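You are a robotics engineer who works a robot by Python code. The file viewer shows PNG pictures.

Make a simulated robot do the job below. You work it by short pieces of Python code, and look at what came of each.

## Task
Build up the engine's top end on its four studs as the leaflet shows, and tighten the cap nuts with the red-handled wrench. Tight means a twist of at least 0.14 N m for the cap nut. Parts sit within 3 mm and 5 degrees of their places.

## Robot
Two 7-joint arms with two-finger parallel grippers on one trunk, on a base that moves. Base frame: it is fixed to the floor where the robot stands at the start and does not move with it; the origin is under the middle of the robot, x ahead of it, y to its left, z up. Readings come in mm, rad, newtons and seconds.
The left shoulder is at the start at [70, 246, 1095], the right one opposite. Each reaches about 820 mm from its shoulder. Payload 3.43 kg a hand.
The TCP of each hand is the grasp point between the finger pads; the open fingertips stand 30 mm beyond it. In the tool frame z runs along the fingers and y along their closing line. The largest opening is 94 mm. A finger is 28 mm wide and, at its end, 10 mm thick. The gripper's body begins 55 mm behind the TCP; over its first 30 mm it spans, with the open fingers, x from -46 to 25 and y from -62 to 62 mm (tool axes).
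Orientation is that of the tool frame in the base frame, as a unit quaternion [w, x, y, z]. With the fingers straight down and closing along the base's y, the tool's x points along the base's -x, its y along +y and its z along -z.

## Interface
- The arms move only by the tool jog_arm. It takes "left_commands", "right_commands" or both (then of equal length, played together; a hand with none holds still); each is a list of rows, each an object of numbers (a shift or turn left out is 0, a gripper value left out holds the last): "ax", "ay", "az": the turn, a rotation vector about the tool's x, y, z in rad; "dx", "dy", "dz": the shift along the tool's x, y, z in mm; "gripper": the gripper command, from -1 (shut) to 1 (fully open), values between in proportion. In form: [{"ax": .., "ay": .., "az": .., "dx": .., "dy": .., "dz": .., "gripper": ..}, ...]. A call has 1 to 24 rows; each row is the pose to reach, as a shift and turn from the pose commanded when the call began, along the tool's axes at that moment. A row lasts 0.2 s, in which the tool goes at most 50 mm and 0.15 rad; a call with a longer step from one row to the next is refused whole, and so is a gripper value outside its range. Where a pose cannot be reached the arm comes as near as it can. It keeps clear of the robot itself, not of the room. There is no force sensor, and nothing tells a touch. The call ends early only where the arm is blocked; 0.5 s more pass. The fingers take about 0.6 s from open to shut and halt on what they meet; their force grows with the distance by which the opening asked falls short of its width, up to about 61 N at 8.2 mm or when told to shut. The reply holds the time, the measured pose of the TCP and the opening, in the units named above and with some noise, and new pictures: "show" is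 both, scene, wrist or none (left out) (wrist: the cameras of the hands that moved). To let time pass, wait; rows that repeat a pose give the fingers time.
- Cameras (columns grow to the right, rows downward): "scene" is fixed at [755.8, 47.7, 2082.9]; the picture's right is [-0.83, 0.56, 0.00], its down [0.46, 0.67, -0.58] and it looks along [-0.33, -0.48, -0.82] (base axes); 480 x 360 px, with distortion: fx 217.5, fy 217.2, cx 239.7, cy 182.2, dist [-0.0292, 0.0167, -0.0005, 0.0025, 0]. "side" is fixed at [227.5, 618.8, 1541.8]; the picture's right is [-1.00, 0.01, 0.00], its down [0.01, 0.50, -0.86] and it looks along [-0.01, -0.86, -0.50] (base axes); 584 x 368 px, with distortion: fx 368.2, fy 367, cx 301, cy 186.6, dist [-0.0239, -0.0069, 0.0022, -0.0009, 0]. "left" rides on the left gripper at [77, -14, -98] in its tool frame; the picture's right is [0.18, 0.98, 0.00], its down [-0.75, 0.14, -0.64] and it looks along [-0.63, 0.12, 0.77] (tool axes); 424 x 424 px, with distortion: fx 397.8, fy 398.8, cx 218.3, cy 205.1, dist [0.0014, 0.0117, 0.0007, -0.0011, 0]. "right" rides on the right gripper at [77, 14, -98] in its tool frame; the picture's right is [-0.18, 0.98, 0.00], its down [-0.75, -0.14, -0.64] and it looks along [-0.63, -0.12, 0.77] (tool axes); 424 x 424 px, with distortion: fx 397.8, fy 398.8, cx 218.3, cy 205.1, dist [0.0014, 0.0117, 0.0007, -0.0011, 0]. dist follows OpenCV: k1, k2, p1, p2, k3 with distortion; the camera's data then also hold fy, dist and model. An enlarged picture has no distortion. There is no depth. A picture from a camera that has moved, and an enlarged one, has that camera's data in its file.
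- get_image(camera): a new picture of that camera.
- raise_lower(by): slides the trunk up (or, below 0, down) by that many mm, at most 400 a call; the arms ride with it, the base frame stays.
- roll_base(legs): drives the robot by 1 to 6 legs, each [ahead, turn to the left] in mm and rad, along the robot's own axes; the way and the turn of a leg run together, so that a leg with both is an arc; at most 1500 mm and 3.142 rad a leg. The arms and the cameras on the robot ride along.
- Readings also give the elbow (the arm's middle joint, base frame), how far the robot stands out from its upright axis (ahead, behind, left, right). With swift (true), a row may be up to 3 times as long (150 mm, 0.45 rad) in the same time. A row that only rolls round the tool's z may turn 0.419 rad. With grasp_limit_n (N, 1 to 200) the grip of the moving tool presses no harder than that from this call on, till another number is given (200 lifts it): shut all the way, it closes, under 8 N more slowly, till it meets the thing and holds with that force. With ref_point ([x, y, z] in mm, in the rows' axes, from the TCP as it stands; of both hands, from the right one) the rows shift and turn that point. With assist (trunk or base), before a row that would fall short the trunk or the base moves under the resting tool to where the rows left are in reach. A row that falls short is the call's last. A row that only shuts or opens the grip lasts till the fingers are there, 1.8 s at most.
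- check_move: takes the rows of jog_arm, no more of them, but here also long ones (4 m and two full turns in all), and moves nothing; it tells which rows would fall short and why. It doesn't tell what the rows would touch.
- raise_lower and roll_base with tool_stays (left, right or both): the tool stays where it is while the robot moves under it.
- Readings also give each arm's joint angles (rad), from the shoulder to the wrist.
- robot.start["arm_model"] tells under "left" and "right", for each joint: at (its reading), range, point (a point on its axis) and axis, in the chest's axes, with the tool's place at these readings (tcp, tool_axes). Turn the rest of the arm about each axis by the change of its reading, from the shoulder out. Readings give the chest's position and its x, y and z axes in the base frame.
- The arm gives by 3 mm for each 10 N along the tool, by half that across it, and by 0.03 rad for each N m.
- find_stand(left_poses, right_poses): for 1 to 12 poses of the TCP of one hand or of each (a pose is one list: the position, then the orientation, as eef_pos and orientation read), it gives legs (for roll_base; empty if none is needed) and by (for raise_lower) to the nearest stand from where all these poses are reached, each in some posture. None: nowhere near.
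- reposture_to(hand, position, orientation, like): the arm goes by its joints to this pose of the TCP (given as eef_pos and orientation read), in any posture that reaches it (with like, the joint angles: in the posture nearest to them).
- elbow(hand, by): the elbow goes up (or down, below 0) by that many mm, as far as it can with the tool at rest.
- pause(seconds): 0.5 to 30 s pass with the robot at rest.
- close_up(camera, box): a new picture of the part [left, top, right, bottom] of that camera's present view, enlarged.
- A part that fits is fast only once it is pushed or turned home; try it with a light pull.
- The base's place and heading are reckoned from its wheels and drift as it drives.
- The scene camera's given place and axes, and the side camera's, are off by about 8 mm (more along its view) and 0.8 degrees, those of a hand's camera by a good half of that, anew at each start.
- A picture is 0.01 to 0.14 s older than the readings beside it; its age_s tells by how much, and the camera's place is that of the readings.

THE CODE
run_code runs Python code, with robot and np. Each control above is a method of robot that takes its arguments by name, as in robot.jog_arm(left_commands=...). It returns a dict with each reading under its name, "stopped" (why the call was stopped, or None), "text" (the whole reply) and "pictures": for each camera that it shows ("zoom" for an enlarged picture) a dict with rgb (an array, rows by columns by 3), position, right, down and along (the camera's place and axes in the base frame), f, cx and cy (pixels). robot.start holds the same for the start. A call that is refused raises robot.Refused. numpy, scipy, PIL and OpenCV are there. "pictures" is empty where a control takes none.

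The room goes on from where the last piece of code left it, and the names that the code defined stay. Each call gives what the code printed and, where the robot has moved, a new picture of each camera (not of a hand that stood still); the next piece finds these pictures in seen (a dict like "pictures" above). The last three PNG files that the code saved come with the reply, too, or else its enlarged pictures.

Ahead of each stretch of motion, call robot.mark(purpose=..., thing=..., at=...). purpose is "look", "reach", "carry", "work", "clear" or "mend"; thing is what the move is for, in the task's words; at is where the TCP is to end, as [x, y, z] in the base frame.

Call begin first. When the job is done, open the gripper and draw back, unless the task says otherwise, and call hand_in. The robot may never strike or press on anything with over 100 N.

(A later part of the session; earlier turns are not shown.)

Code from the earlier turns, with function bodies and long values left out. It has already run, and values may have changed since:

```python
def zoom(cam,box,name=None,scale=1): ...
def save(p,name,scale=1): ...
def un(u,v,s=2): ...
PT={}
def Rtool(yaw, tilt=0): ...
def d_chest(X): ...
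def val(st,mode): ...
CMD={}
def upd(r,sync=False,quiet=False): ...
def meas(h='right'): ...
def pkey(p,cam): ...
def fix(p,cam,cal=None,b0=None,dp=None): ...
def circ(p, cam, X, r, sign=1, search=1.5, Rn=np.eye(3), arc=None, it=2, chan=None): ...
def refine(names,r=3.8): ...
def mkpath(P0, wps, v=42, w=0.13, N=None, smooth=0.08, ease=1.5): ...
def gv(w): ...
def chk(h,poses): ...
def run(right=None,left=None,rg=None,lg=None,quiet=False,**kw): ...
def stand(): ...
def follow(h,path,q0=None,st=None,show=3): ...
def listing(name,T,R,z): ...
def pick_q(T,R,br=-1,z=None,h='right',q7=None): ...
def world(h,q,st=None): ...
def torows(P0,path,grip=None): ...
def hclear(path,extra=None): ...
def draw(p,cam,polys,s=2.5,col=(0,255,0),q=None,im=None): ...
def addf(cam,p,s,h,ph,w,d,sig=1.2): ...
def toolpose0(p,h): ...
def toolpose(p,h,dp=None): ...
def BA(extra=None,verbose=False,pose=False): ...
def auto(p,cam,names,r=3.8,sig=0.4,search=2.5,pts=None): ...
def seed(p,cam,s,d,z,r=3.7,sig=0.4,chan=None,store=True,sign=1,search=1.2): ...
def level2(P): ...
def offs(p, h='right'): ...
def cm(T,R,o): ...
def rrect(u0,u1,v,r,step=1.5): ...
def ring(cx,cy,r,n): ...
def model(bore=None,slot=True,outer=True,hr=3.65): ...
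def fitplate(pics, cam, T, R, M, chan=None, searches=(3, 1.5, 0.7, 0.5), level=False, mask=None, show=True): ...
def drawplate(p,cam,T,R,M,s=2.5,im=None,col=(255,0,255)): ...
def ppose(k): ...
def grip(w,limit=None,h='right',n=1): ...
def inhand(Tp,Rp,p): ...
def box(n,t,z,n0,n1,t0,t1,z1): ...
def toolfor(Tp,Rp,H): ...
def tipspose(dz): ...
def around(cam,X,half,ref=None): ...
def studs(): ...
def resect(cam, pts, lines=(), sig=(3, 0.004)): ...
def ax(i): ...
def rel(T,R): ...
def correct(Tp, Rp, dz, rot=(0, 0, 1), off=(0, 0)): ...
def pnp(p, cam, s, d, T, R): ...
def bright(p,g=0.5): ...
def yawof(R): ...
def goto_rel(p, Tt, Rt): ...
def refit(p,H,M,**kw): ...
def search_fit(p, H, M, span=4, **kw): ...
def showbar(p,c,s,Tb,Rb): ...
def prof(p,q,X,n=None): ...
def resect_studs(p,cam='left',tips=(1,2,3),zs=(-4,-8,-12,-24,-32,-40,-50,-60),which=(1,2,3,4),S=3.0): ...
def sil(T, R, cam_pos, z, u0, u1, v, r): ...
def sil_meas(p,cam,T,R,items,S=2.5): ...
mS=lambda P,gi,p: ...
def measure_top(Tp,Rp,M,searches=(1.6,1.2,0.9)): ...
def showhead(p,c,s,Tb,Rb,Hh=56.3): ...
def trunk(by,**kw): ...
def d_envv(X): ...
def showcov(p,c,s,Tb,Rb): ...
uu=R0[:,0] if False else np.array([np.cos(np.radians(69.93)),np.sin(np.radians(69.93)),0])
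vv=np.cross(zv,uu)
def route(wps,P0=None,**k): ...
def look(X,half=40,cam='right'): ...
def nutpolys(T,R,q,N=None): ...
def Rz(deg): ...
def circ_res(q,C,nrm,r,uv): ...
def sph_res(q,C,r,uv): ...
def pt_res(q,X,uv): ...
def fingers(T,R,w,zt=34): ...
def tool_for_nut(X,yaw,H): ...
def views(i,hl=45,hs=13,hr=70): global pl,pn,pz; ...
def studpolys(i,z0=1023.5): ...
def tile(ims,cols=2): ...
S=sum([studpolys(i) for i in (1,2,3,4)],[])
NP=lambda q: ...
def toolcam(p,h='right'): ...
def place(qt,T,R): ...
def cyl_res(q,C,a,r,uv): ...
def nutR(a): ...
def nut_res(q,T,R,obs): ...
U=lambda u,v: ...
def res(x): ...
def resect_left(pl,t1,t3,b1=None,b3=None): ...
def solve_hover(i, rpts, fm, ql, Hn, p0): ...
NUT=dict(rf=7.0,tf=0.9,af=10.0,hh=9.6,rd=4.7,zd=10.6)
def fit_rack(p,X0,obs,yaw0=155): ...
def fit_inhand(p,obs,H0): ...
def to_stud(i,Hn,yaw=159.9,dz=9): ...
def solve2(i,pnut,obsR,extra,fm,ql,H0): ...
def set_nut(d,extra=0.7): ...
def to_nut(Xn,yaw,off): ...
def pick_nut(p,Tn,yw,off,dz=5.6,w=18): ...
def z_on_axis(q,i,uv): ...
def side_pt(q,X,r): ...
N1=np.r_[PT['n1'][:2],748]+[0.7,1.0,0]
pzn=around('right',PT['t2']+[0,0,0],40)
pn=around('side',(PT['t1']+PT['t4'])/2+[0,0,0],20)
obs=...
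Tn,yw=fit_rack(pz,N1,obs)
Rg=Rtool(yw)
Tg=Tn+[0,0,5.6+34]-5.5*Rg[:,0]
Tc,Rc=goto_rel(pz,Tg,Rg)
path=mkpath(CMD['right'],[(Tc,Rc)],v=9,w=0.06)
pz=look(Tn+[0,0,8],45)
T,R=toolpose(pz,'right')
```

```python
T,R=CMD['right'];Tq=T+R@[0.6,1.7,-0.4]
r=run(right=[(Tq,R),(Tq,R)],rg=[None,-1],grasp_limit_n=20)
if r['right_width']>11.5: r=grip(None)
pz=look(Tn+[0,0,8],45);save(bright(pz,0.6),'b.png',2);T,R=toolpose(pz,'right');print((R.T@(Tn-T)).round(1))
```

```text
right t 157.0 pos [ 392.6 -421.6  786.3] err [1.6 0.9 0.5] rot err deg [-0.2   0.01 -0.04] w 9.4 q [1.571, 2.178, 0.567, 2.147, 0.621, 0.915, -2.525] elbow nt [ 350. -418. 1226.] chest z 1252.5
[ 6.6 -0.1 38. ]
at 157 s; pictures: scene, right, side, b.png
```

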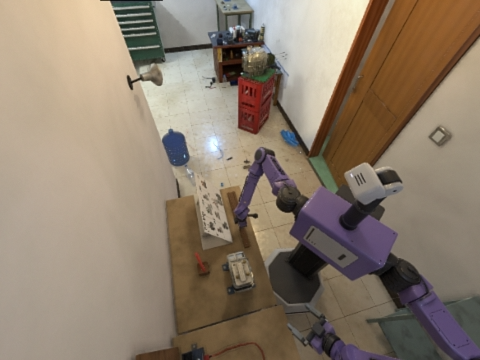

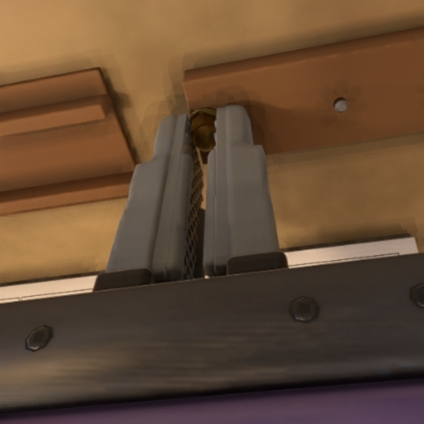

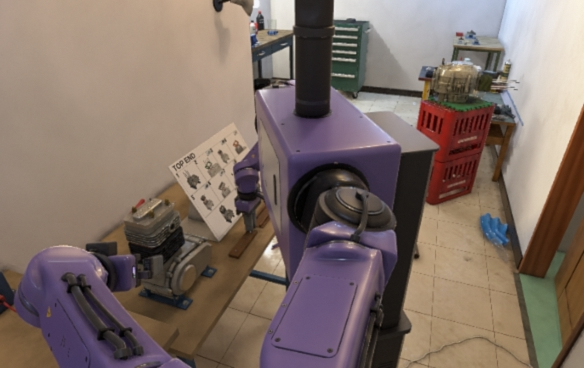

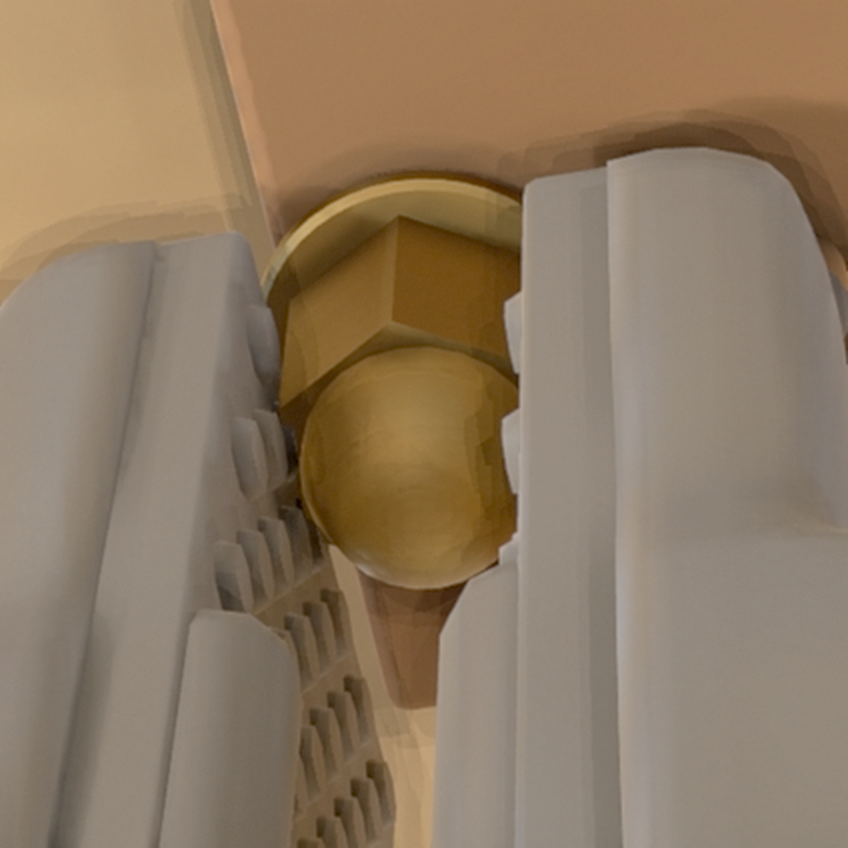

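```python
obs=[(('c',0,1),un(392,322)),(('c',0,0),un(400,215)),(('c',1,0),un(290,299)),(('c',1,1),un(279,408))]+[('fb',un(*x)) for x in[(430,171),(330,200),(266,275)]]+[('d',un(*x)) for x in[(299,465),(425,588),(345,558),(420,347)]]
Hn=fit_inhand(pz,obs,np.array([6.2,0,38.5]))
path,Th=to_stud(4,Hn,dz=10)
```

```text
H [ 6.09 -0.02 38.6 ] [-0.   0.5  0. ] 1.3
16 [ 1. 35. 70. 78. 74. 72. 76. 85. 75. 44. 20. 33. 41. 36. 16.  7.]
0 [ 1.53  2.2   0.62  2.18  0.64  0.93 -2.56] m 0.34 c 153 dq 0.06 elbow [ 343. -417. 1235.]
4 [ 1.27  2.25  1.28  2.32  1.    1.25 -2.8 ] m 0.20 c 159 dq 0.21 elbow [ 344. -415. 1292.]
8 [ 1.16  2.07  1.82  2.38  1.14  1.62 -2.72] m 0.14 c 192 dq 0.13 elbow [ 401. -406. 1304.]
12 [ 1.34  1.53  1.97  2.28  0.95  2.11 -2.52] m 0.23 c 183 dq 0.16 elbow [ 531. -345. 1255.]
15 [ 1.25  1.29  1.97  2.2   0.84  2.09 -2.38] m 0.32 c 178 dq 0.05 elbow [ 575. -296. 1230.]
every row is in reach
at 157 s; pictures: scene, side
```

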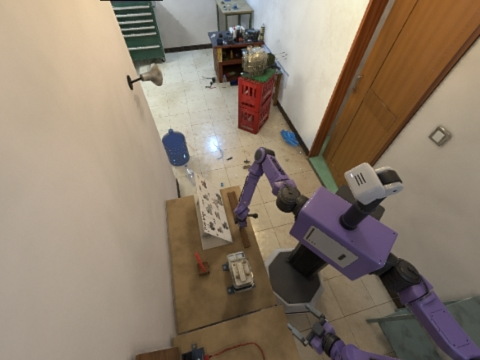

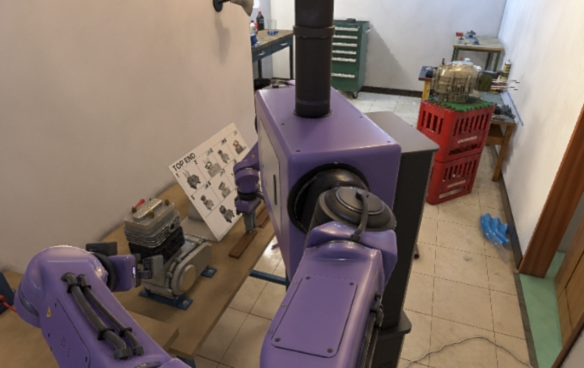

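```python
robot.mark(purpose='carry',thing='fourth cap nut',at=[float(x) for x in Th-[0,0,14]])
r=run(right=path)
pl=around('left',PT['t4']+[0,0,2],48);save(bright(pl,0.7),'a.png',2)
pzn=around('right',PT['t4']+[0,0,6],32);pzo=around('right',PT['t2']+[0,0,4],32)
save(tile([draw(bright(pzo,0.6),'right',[],2),draw(bright(pzn,0.6),'right',[],2)]),'b.png')
pn=around('side',PT['t4']+[0,0,10],13);save(bright(pn,0.7),'c.png',1.5)
```

```text
right t 160.7 pos [ 609.6 -186.  1079.4] err [-1.3  2.7 -0.5] rot err deg [0.   0.   0.18] w 9.4 q [1.485, 1.309, 1.717, 2.203, 0.927, 2.005, -2.33] elbow nt [ 576. -296. 1252.] chest z 1252.8
at 161 s; pictures: scene, right, side, a.png, b.png, c.png
```

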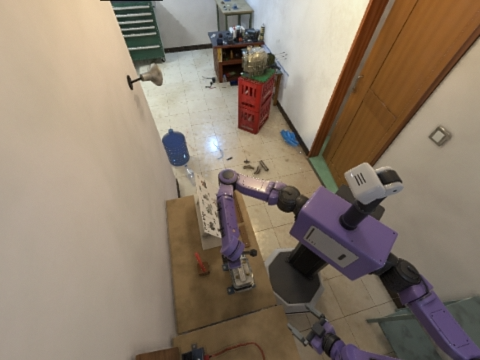

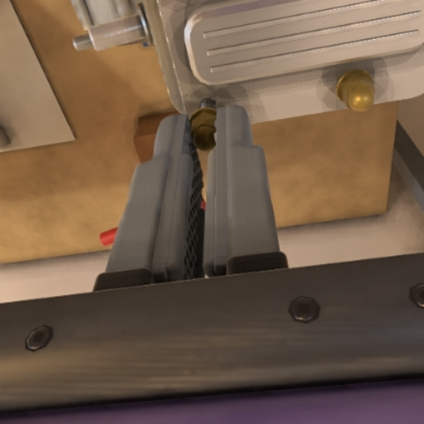

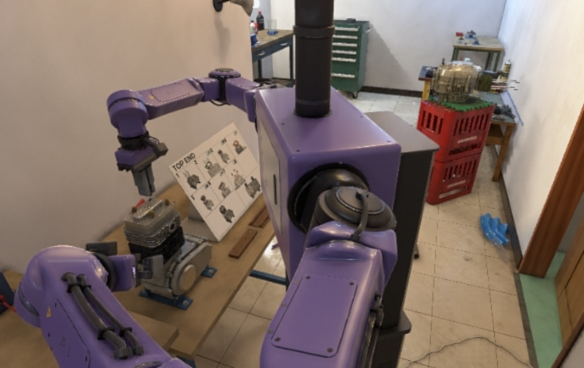

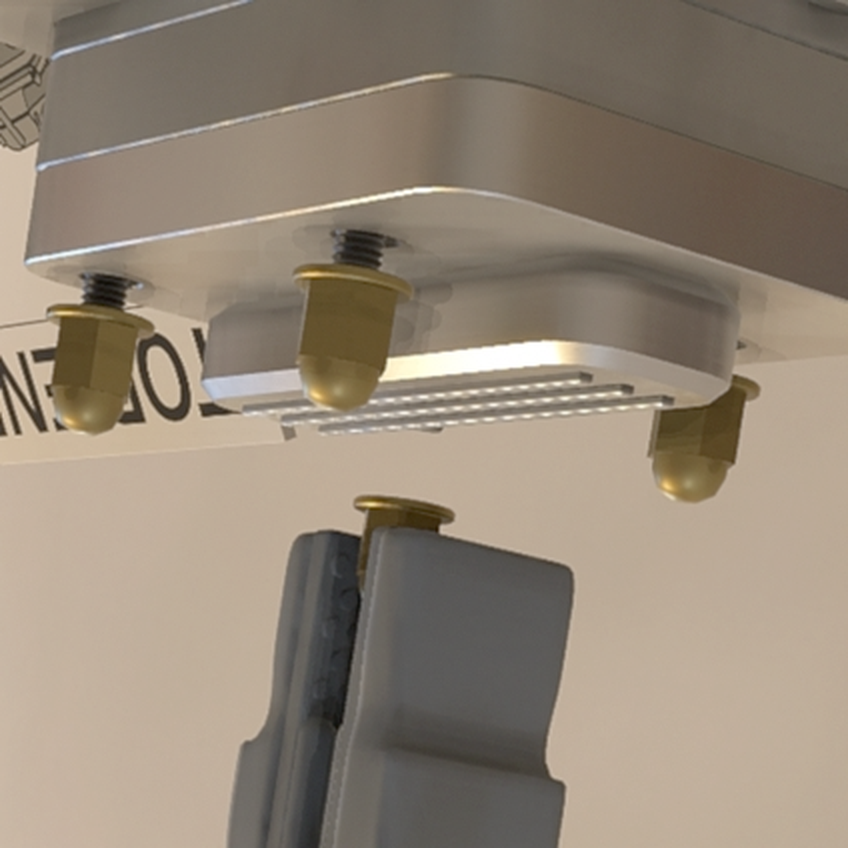

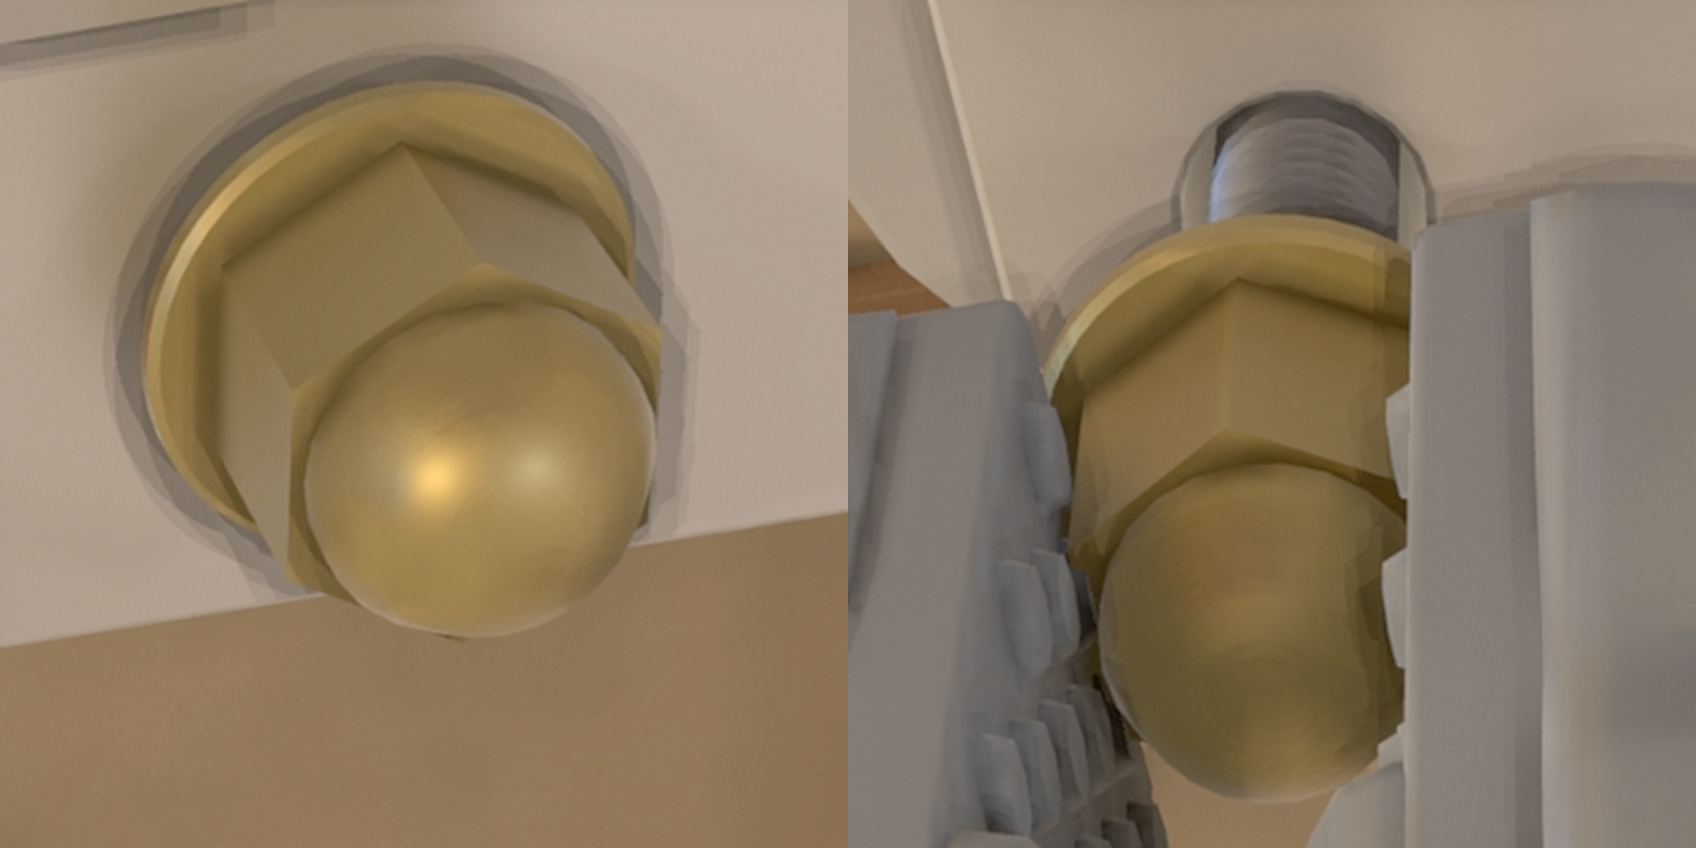

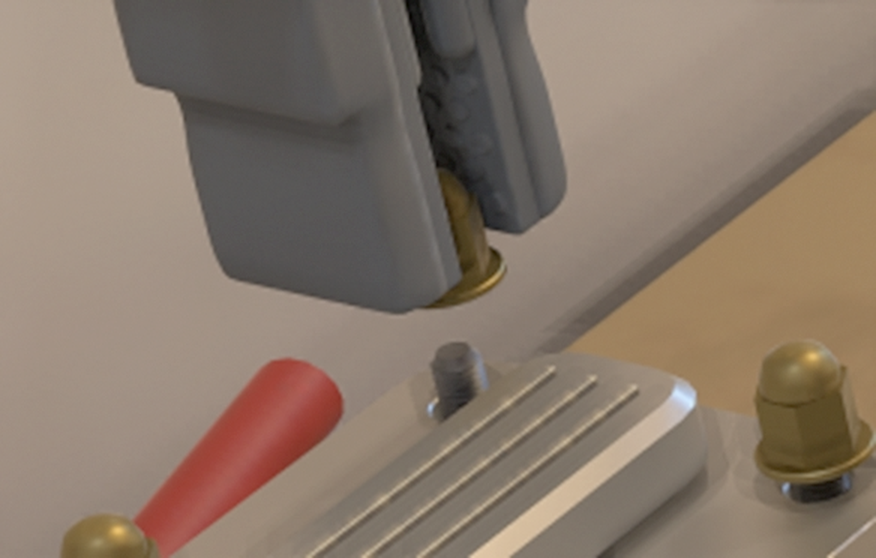

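```python
ZN0=1027.8
def FM(i,z=None): return np.r_[PT['t%d'%i][:2],(ZN0 if z is None else z)+0.45]
def DM(i,z=None): return np.r_[PT['t%d'%i][:2],(ZN0 if z is None else z)+NUT['zd']]
resect('left',[(pl,FM(1),*un(353,281),0.5),(pl,FM(3),*un(100.5,319),0.5),(pl,DM(2),*un(691,463),0.7)],[],sig=(2.5,0.002));ql=fix(pl,'left')
PT['t5']=DM(2)
obsR=[(('c',0,1),U(1227,428)),(('c',0,0),U(1237,278)),(('c',1,0),U(1084,395)),(('c',1,1),U(1070,545))]+[('fb',U(*x)) for x in[(1285,214),(1185,229),(1085,305)]]+[('d',U(*x)) for x in[(1099,625),(1265,462),(1270,803),(1150,755)]]
d,Hn,T,R=solve2(4,pzn,obsR,[(pzn,'cyl',4,U(*x)) for x in[(1214,170),(1209,215),(1399,170),(1398,230)]]+[(pzo,'tip',5,un(479,469))],un(404.5,510),ql,Hn)
save(draw(bright(pn,0.7),'side',S+nutpolys(T+R@Hn,Rz(160),fix(pn,'side')),1.5),'c.png')
```

```text
resect left [-0.93  2.36 -1.64] [ 0.02 -0.05 -0.06] res [ 0.5 -0.4 -0.4 -0.1 -0.2  1. ]
dp [-0.04 -0.55  0.23] [-0.03  0.01  0.04] H [ 6.41  0.09 37.84] [0.06 0.3  0.08]
[ 0.3 -0.3  0.1  0.4 -0.6  0.1  0.4  0.2  0.2 -0.3  0.9 -0.   0.4  0.5 -0.6 -0.3 -1.2 -0.7 -0.2 -0.3 -0.  -0.6 -0.5  0.6 -0.6  0.3 -0.3 -0.1  0.1
 -0.  -0.4  0.2 -0.2  0.   0.3 -0.  -1.1  0.1  0.1  0.1]
nut-stud u v z 0.03 1.54 10.77 axis [0.005 0.001 1.   ]
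at 161 s; pictures: a.png, b.png, c.png
```

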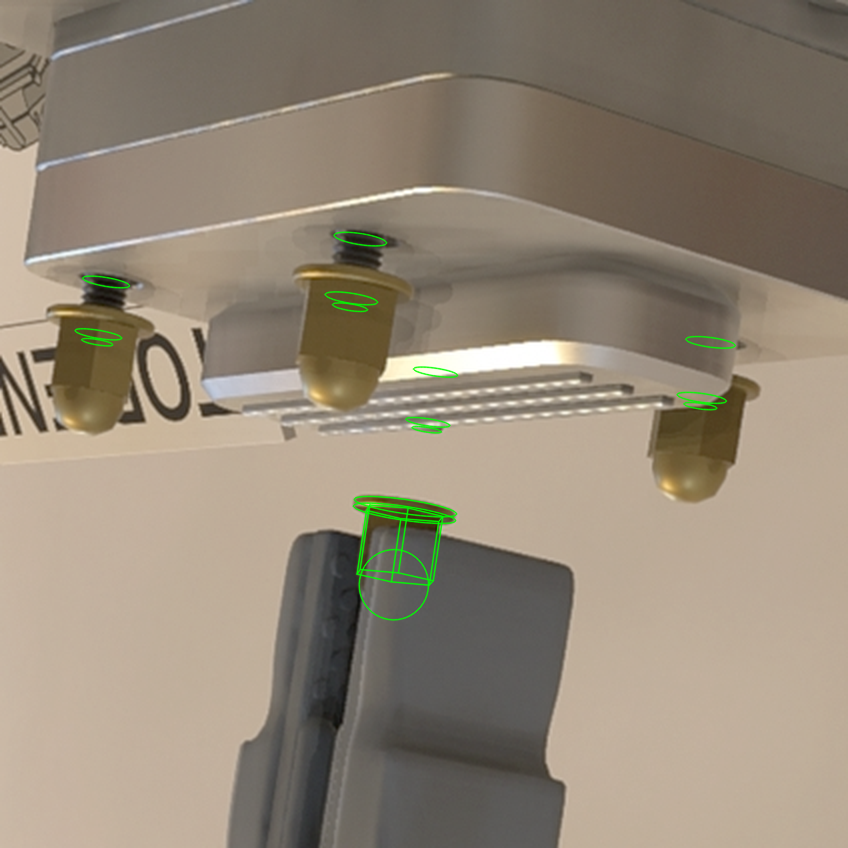

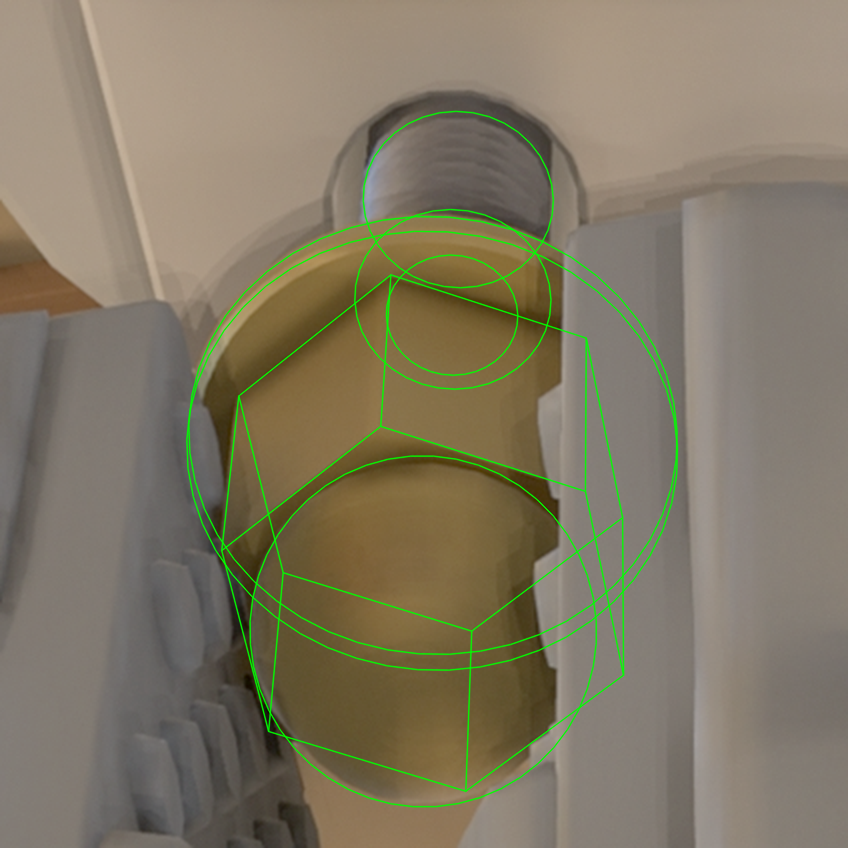

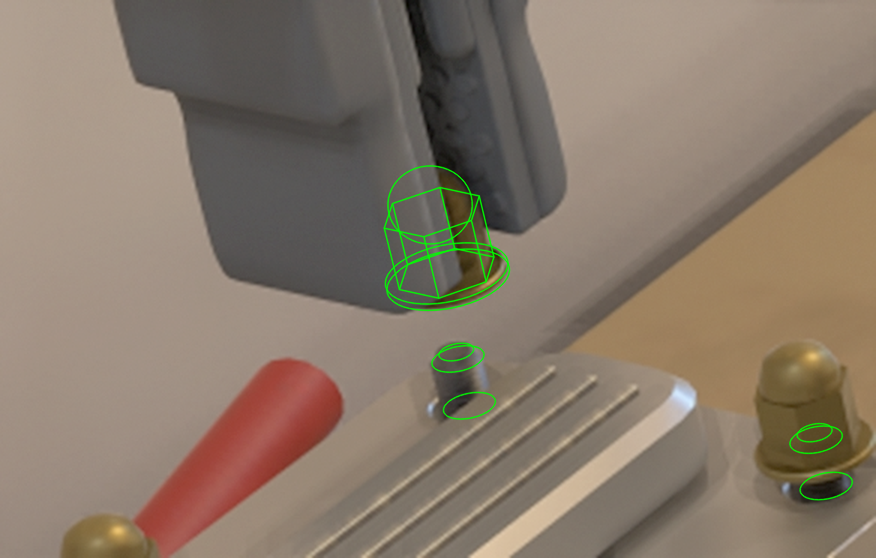

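```python
T,R=CMD['right'];Tq=T-1.25*vv+[0,0,-8.3]
r=run(right=mkpath(CMD['right'],[(Tq,R)],v=5))
pl=around('left',PT['t4']+[0,0,2],48);save(bright(pl,0.7),'a.png',2)
pzo=around('right',PT['t2']+[0,0,4],32);save(bright(pzo,0.6),'b.png',2)
```

```text
right t 162.0 pos [ 614.6 -187.3 1071.7] err [2.5 1.9 0.1] rot err deg [0.   0.   0.18] w 9.4 q [1.473, 1.309, 1.707, 2.194, 0.923, 1.979, -2.327] elbow nt [ 576. -297. 1245.] chest z 1252.8
at 162 s; pictures: scene, right, side, a.png, b.png
```

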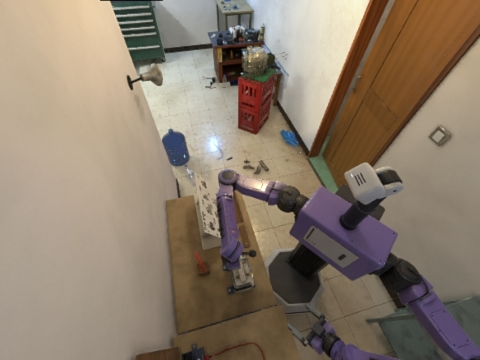

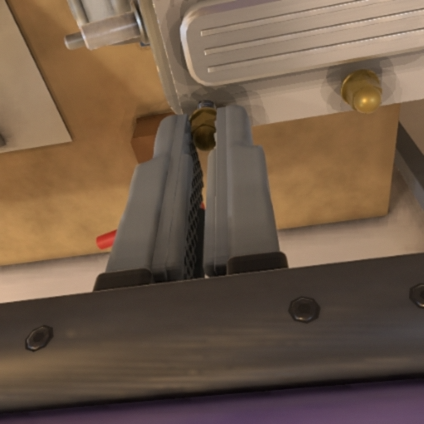

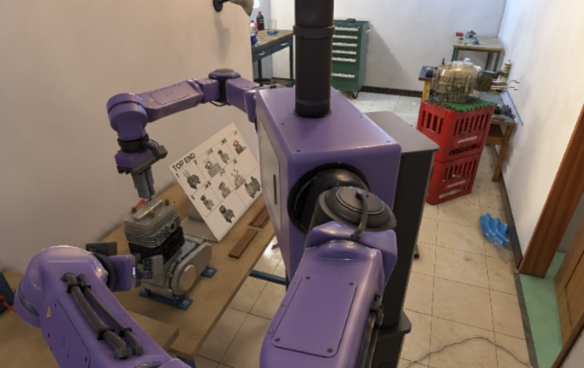

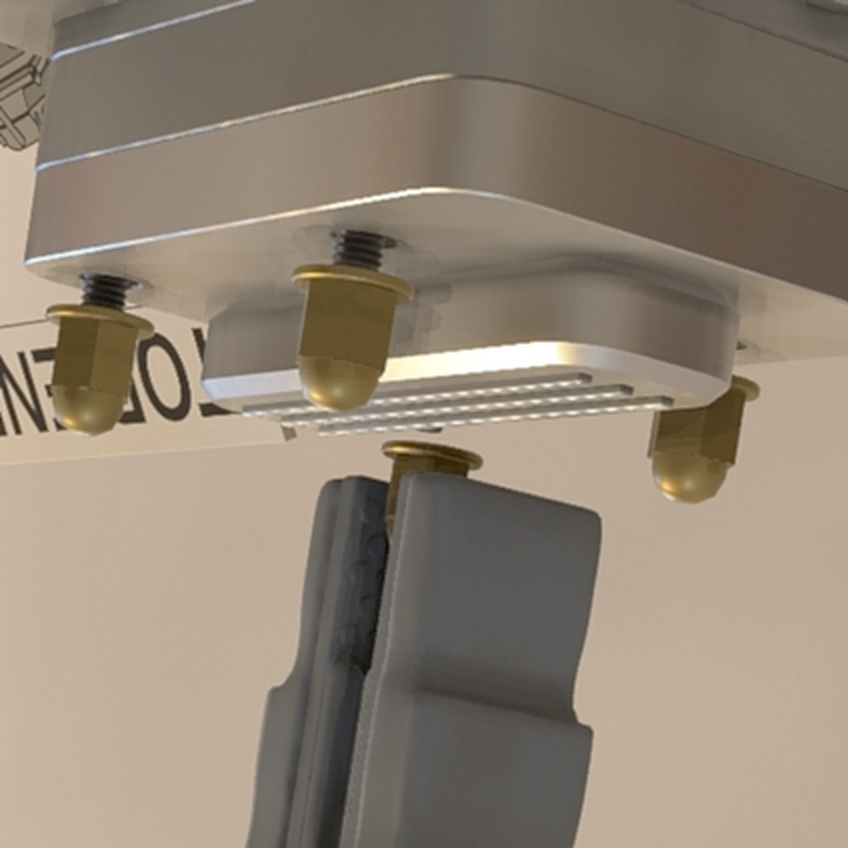

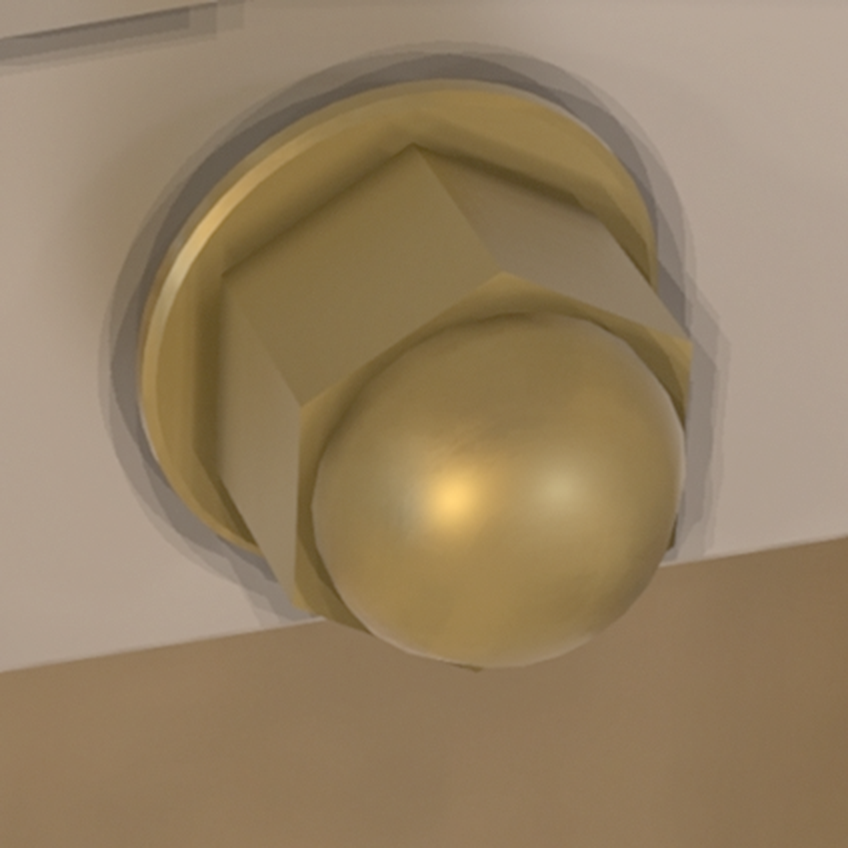

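```python
resect('left',[(pl,FM(1),*un(352.5,281.5),0.5),(pl,FM(3),*un(100,319.5),0.5),(pl,DM(2),*un(690.5,463.5),0.7)],[],sig=(2.5,0.002));ql=fix(pl,'left')
d,T,R=solve_hover(4,[(pzo,DM(2),un(498.5,489))],un(432.5,456),ql,Hn,pzo)
pzn=around('right',PT['t4']+[0,0,2],32);qq=place(toolcam(pzn),T,R);save(draw(bright(pzn,0.6),'right',S+nutpolys(T+R@Hn,Rz(160),qq),2,q=qq),'b.png')
pn=around('side',PT['t4']+[0,0,5],10);save(draw(bright(pn,0.7),'side',S+nutpolys(T+R@Hn,Rz(160),fix(pn,'side'))[:2],1.5),'c.png')
```

```text
resect left [-0.92  2.24 -1.55] [ 0.02 -0.05 -0.06] res [ 0.5 -0.3 -0.3 -0.2 -0.2  1. ]
dp [-1.01 -0.83  0.74] [-0.03  0.01  0.05] res [ 0.1 -0.7  0.  -0.4 -0.2  0.5] nut-stud u v z 0.02 -1.63 2.71
at 162 s; pictures: b.png, c.png
```

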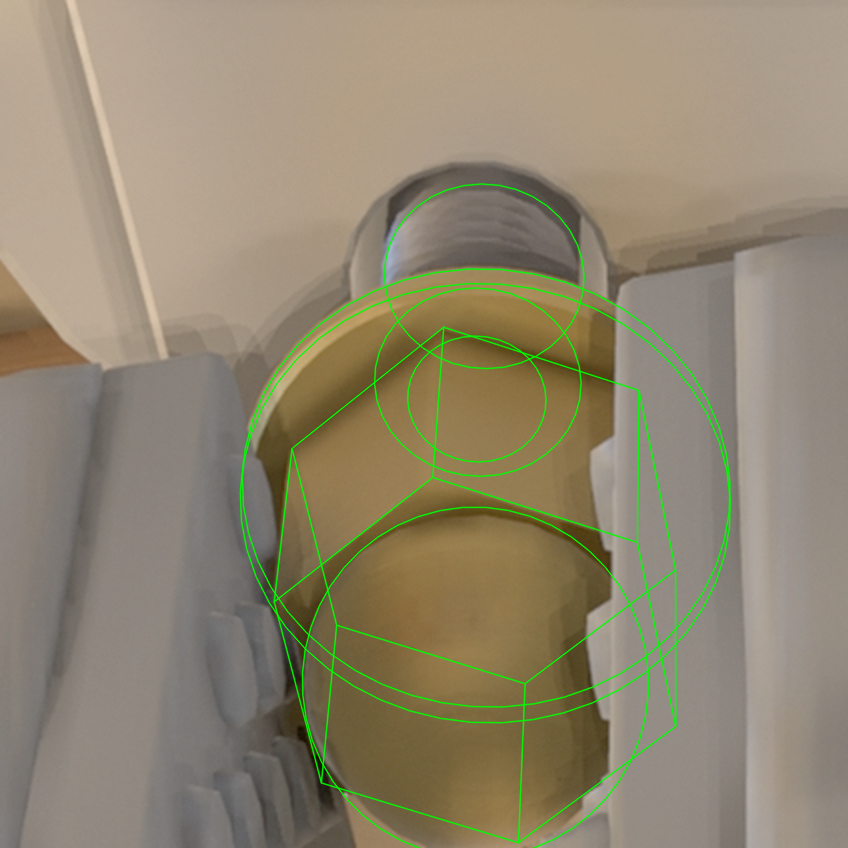

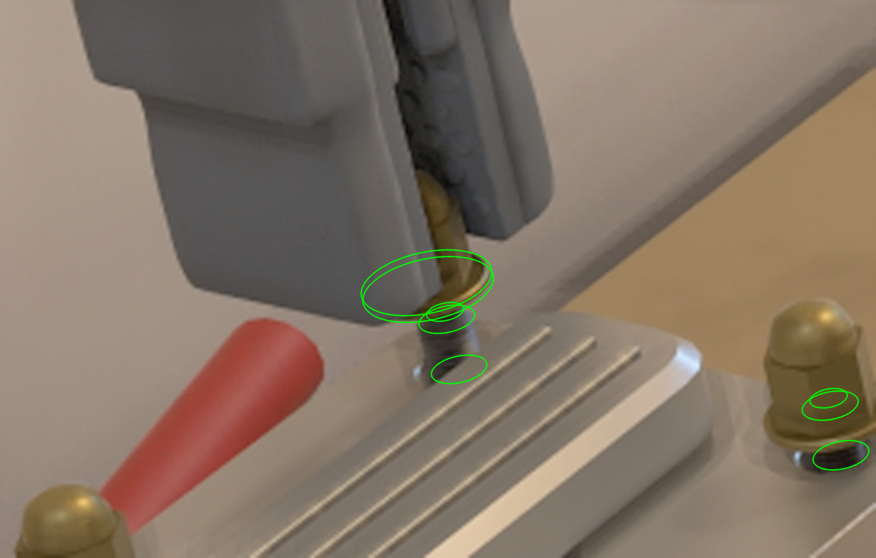

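```python
T,R=CMD['right'];Tq=T+1.2*vv+[0,0,-1.5]
r=run(right=[(Tq,R)]*2)
pl=around('left',PT['t4']+[0,0,2],48);save(bright(pl,0.7),'a.png',2)
pzo=around('right',PT['t2']+[0,0,4],32);save(bright(pzo,0.6),'b.png',2)
```

```text
right t 162.5 pos [ 612.9 -188.2 1069. ] err [ 2.   0.5 -1.1] rot err deg [0.   0.   0.18] w 9.4 q [1.468, 1.311, 1.705, 2.196, 0.922, 1.972, -2.32] elbow nt [ 576. -297. 1245.] chest z 1252.8
at 162 s; pictures: scene, side, a.png, b.png
```

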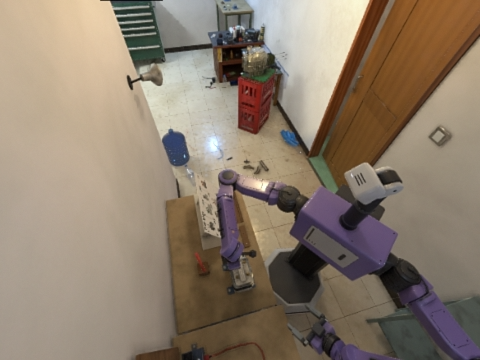

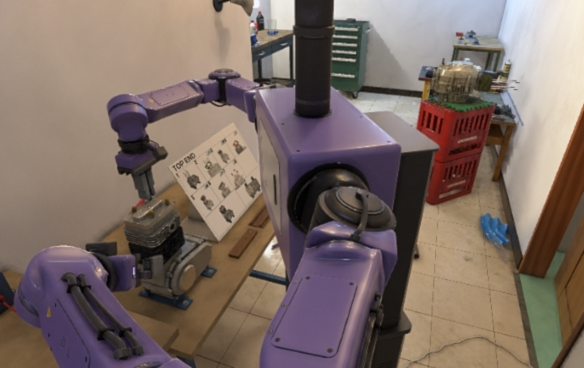

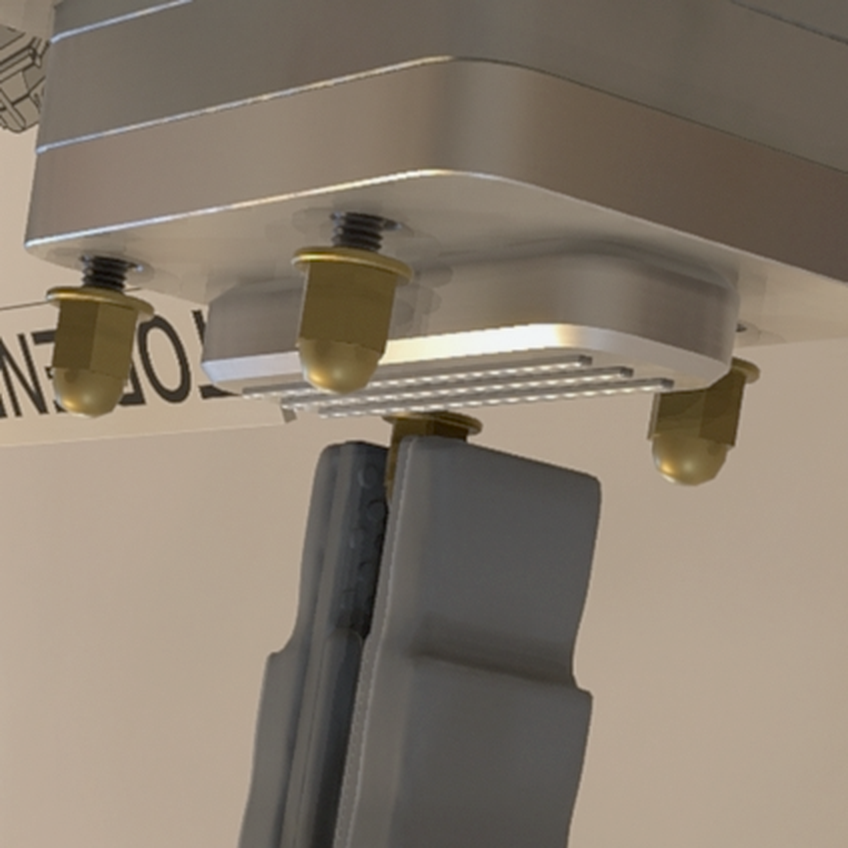

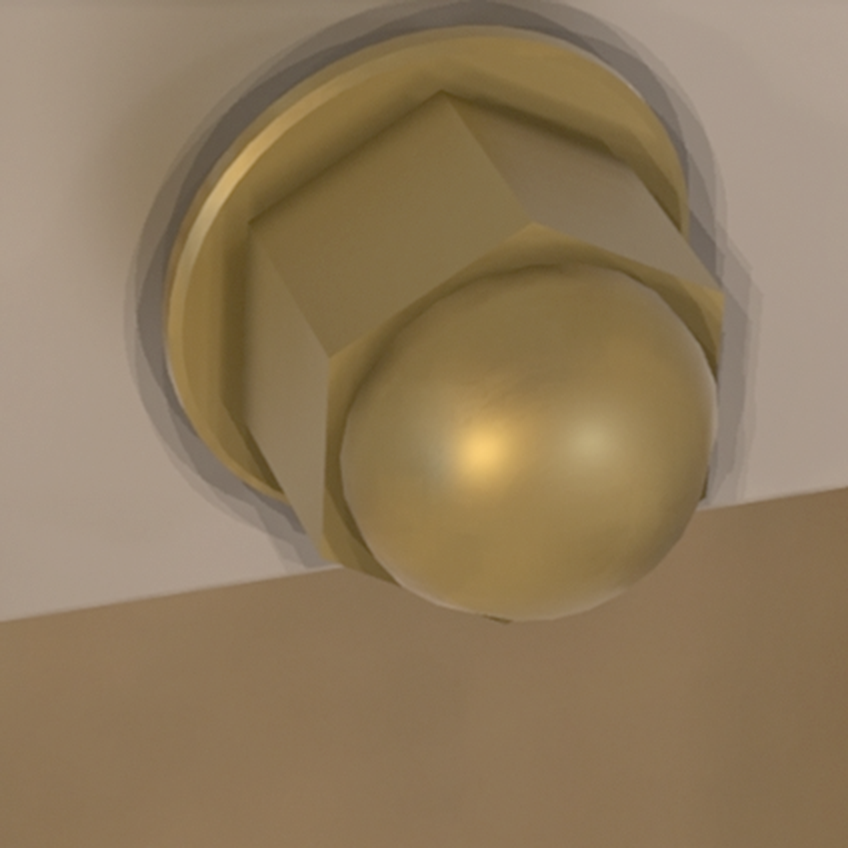

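```python
resect('left',[(pl,FM(1),*un(352.5,264),0.5),(pl,FM(3),*un(100.5,302),0.5),(pl,DM(2),*un(690,446),0.7)],[],sig=(2.5,0.002));ql=fix(pl,'left')
d,T,R=solve_hover(4,[(pzo,DM(2),un(529.5,441))],un(432,420),ql,Hn,pzo)
pzn=around('right',PT['t4']+[0,0,2],32);qq=place(toolcam(pzn),T,R);save(draw(bright(pzn,0.6),'right',S+nutpolys(T+R@Hn,Rz(160),qq),2,q=qq),'b.png')
pn=around('side',PT['t4']+[0,0,5],10);save(draw(bright(pn,0.7),'side',S+nutpolys(T+R@Hn,Rz(160),fix(pn,'side'))[:2],1.5),'c.png')
```

```text
resect left [-1.01  2.86 -1.46] [ 0.03 -0.05 -0.06] res [ 0.5 -0.3 -0.4 -0.2 -0.2  0.9]
dp [ 0.7  -1.94 -1.05] [-0.03 -0.    0.02] res [ 0.2 -0.4  0.1 -0.2 -0.1  0.4] nut-stud u v z 0.16 -1.02 0.39
at 162 s; pictures: b.png, c.png
```

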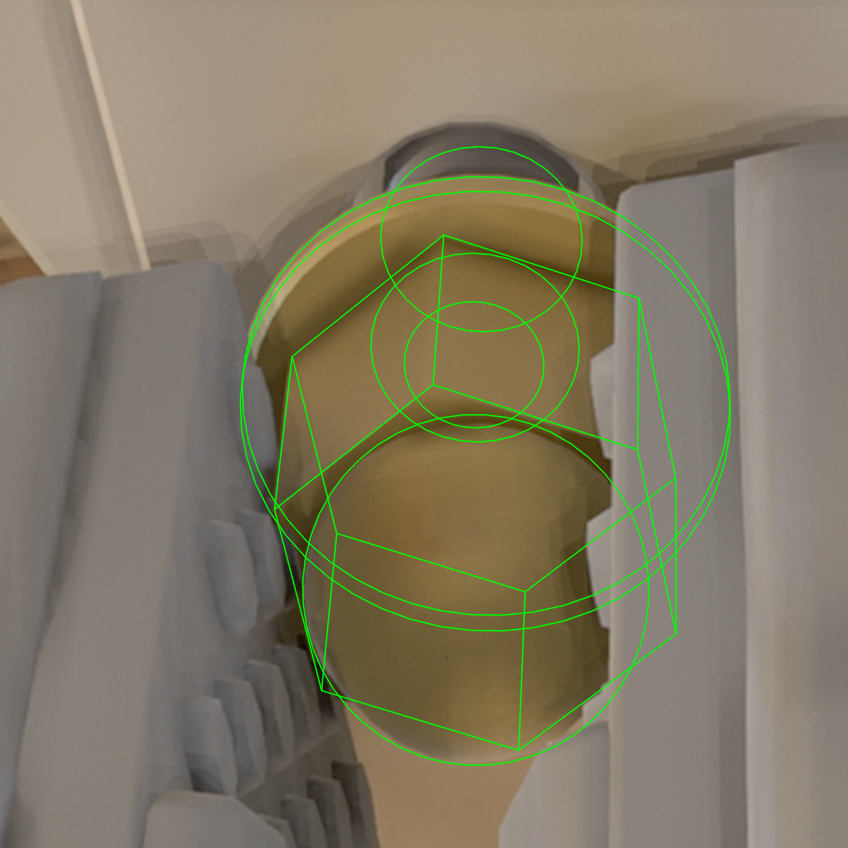

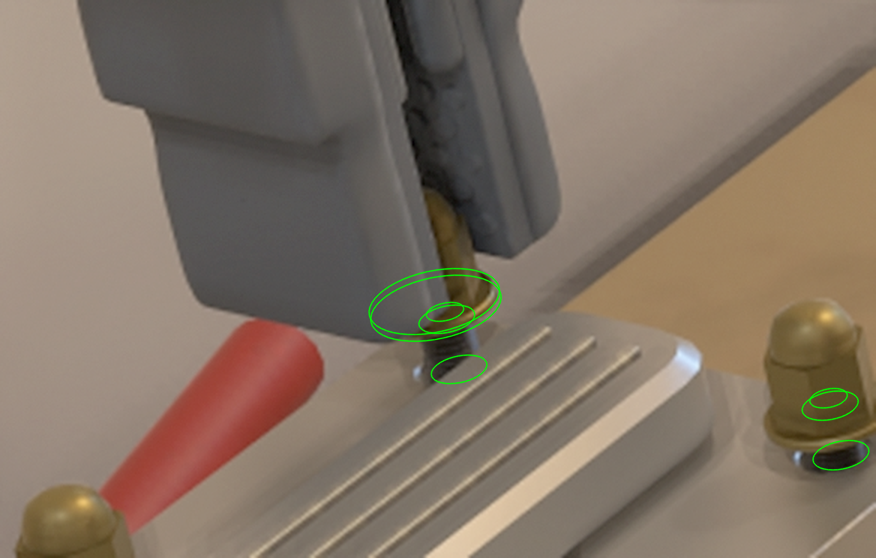

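```python
T,R=CMD['right'];Tq=T+0.9*vv-0.1*uu
r=run(right=[(Tq,R),(Tq+[0,0,-0.8],R),(Tq+[0,0,-2.5],R),(Tq+[0,0,-4.2],R)])
pzo=around('right',PT['t2']+[0,0,4],32);pzn=around('right',PT['t4']+[0,0,2],32)
save(tile([draw(bright(pzo,0.6),'right',[],2),draw(bright(pzn,0.6),'right',[],2)]),'b.png')
pn=around('side',PT['t4']+[0,0,5],10);save(draw(bright(pn,0.7),'side',nutpolys(np.r_[PT['t4'][:2],ZN0],Rz(160),fix(pn,'side'))[:2]+nutpolys(np.r_[PT['t3'][:2],ZN0],Rz(160),fix(pn,'side'))[:2],1.5),'c.png')
```

```text
right t 163.6 pos [ 612.1 -188.9 1065.5] err [ 2.  -0.4 -0.4] rot err deg [0.   0.   0.29] w 9.4 q [1.463, 1.309, 1.7, 2.201, 0.92, 1.963, -2.313] elbow nt [ 577. -295. 1247.] chest z 1252.8
at 164 s; pictures: scene, right, side, b.png, c.png
```

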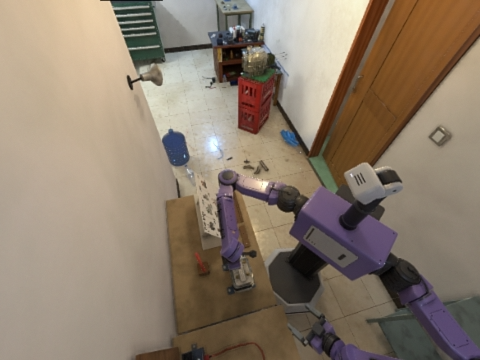

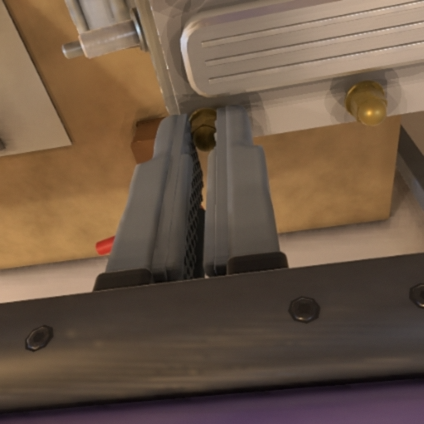

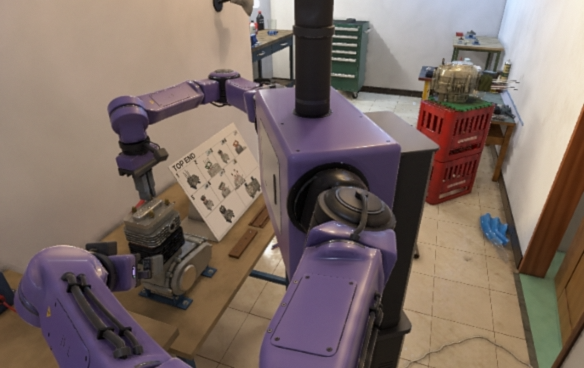

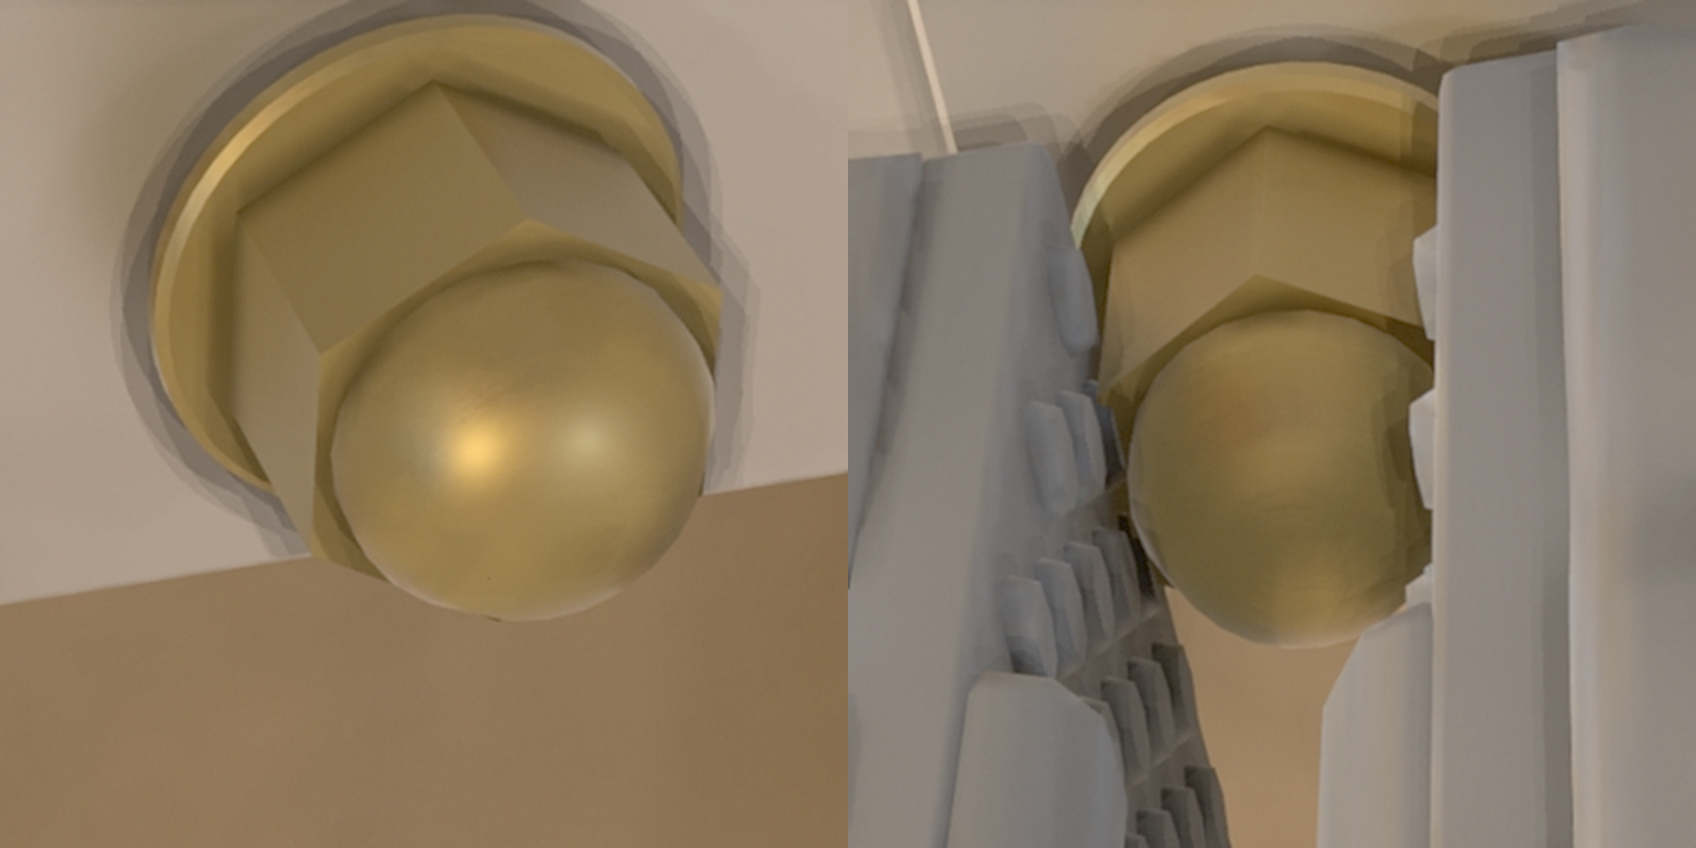

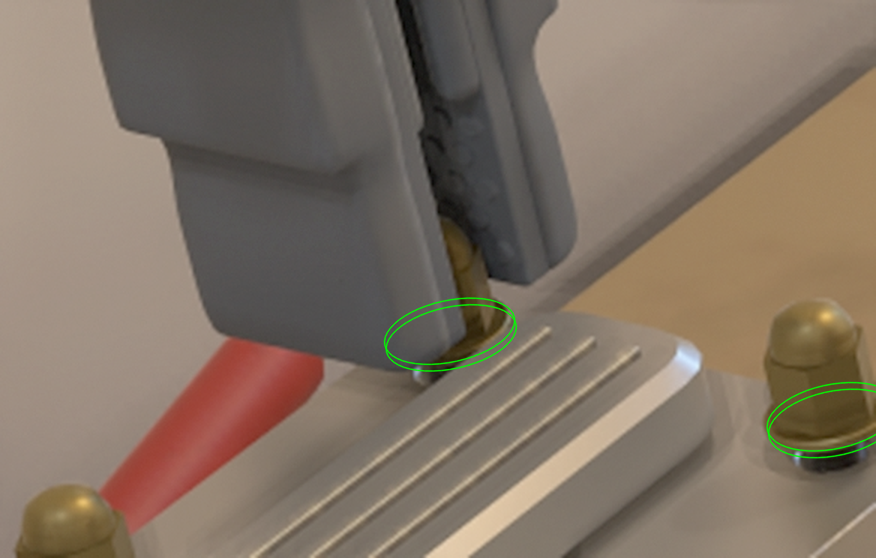

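```python
T,R=CMD['right']
robot.mark(purpose='clear',thing='fourth cap nut',at=[float(x) for x in T+[0,0,40]])
r=run(right=[(T+[0,0,0.8],R)]*2,rg=[gv(23)]*2)
pwB=zoom('right',[80,120,280,320]);save(bright(pwB,0.6),'a.png',2)
pws=around('scene',np.array([728,-330,850]),22);save(bright(pws,0.7),'b.png',2)
pzn=around('right',PT['t4']+[0,0,2],40);save(bright(pzn,0.6),'c.png',1)
```

```text
right t 164.4 pos [ 611.6 -185.7 1067. ] err [1.5 2.8 0.3] rot err deg [0.   0.   0.29] w 23.4 q [1.464, 1.307, 1.7, 2.199, 0.922, 1.965, -2.311] elbow nt [ 577. -295. 1244.] chest z 1252.8
at 164 s; pictures: scene, right, side, a.png, b.png, c.png
```

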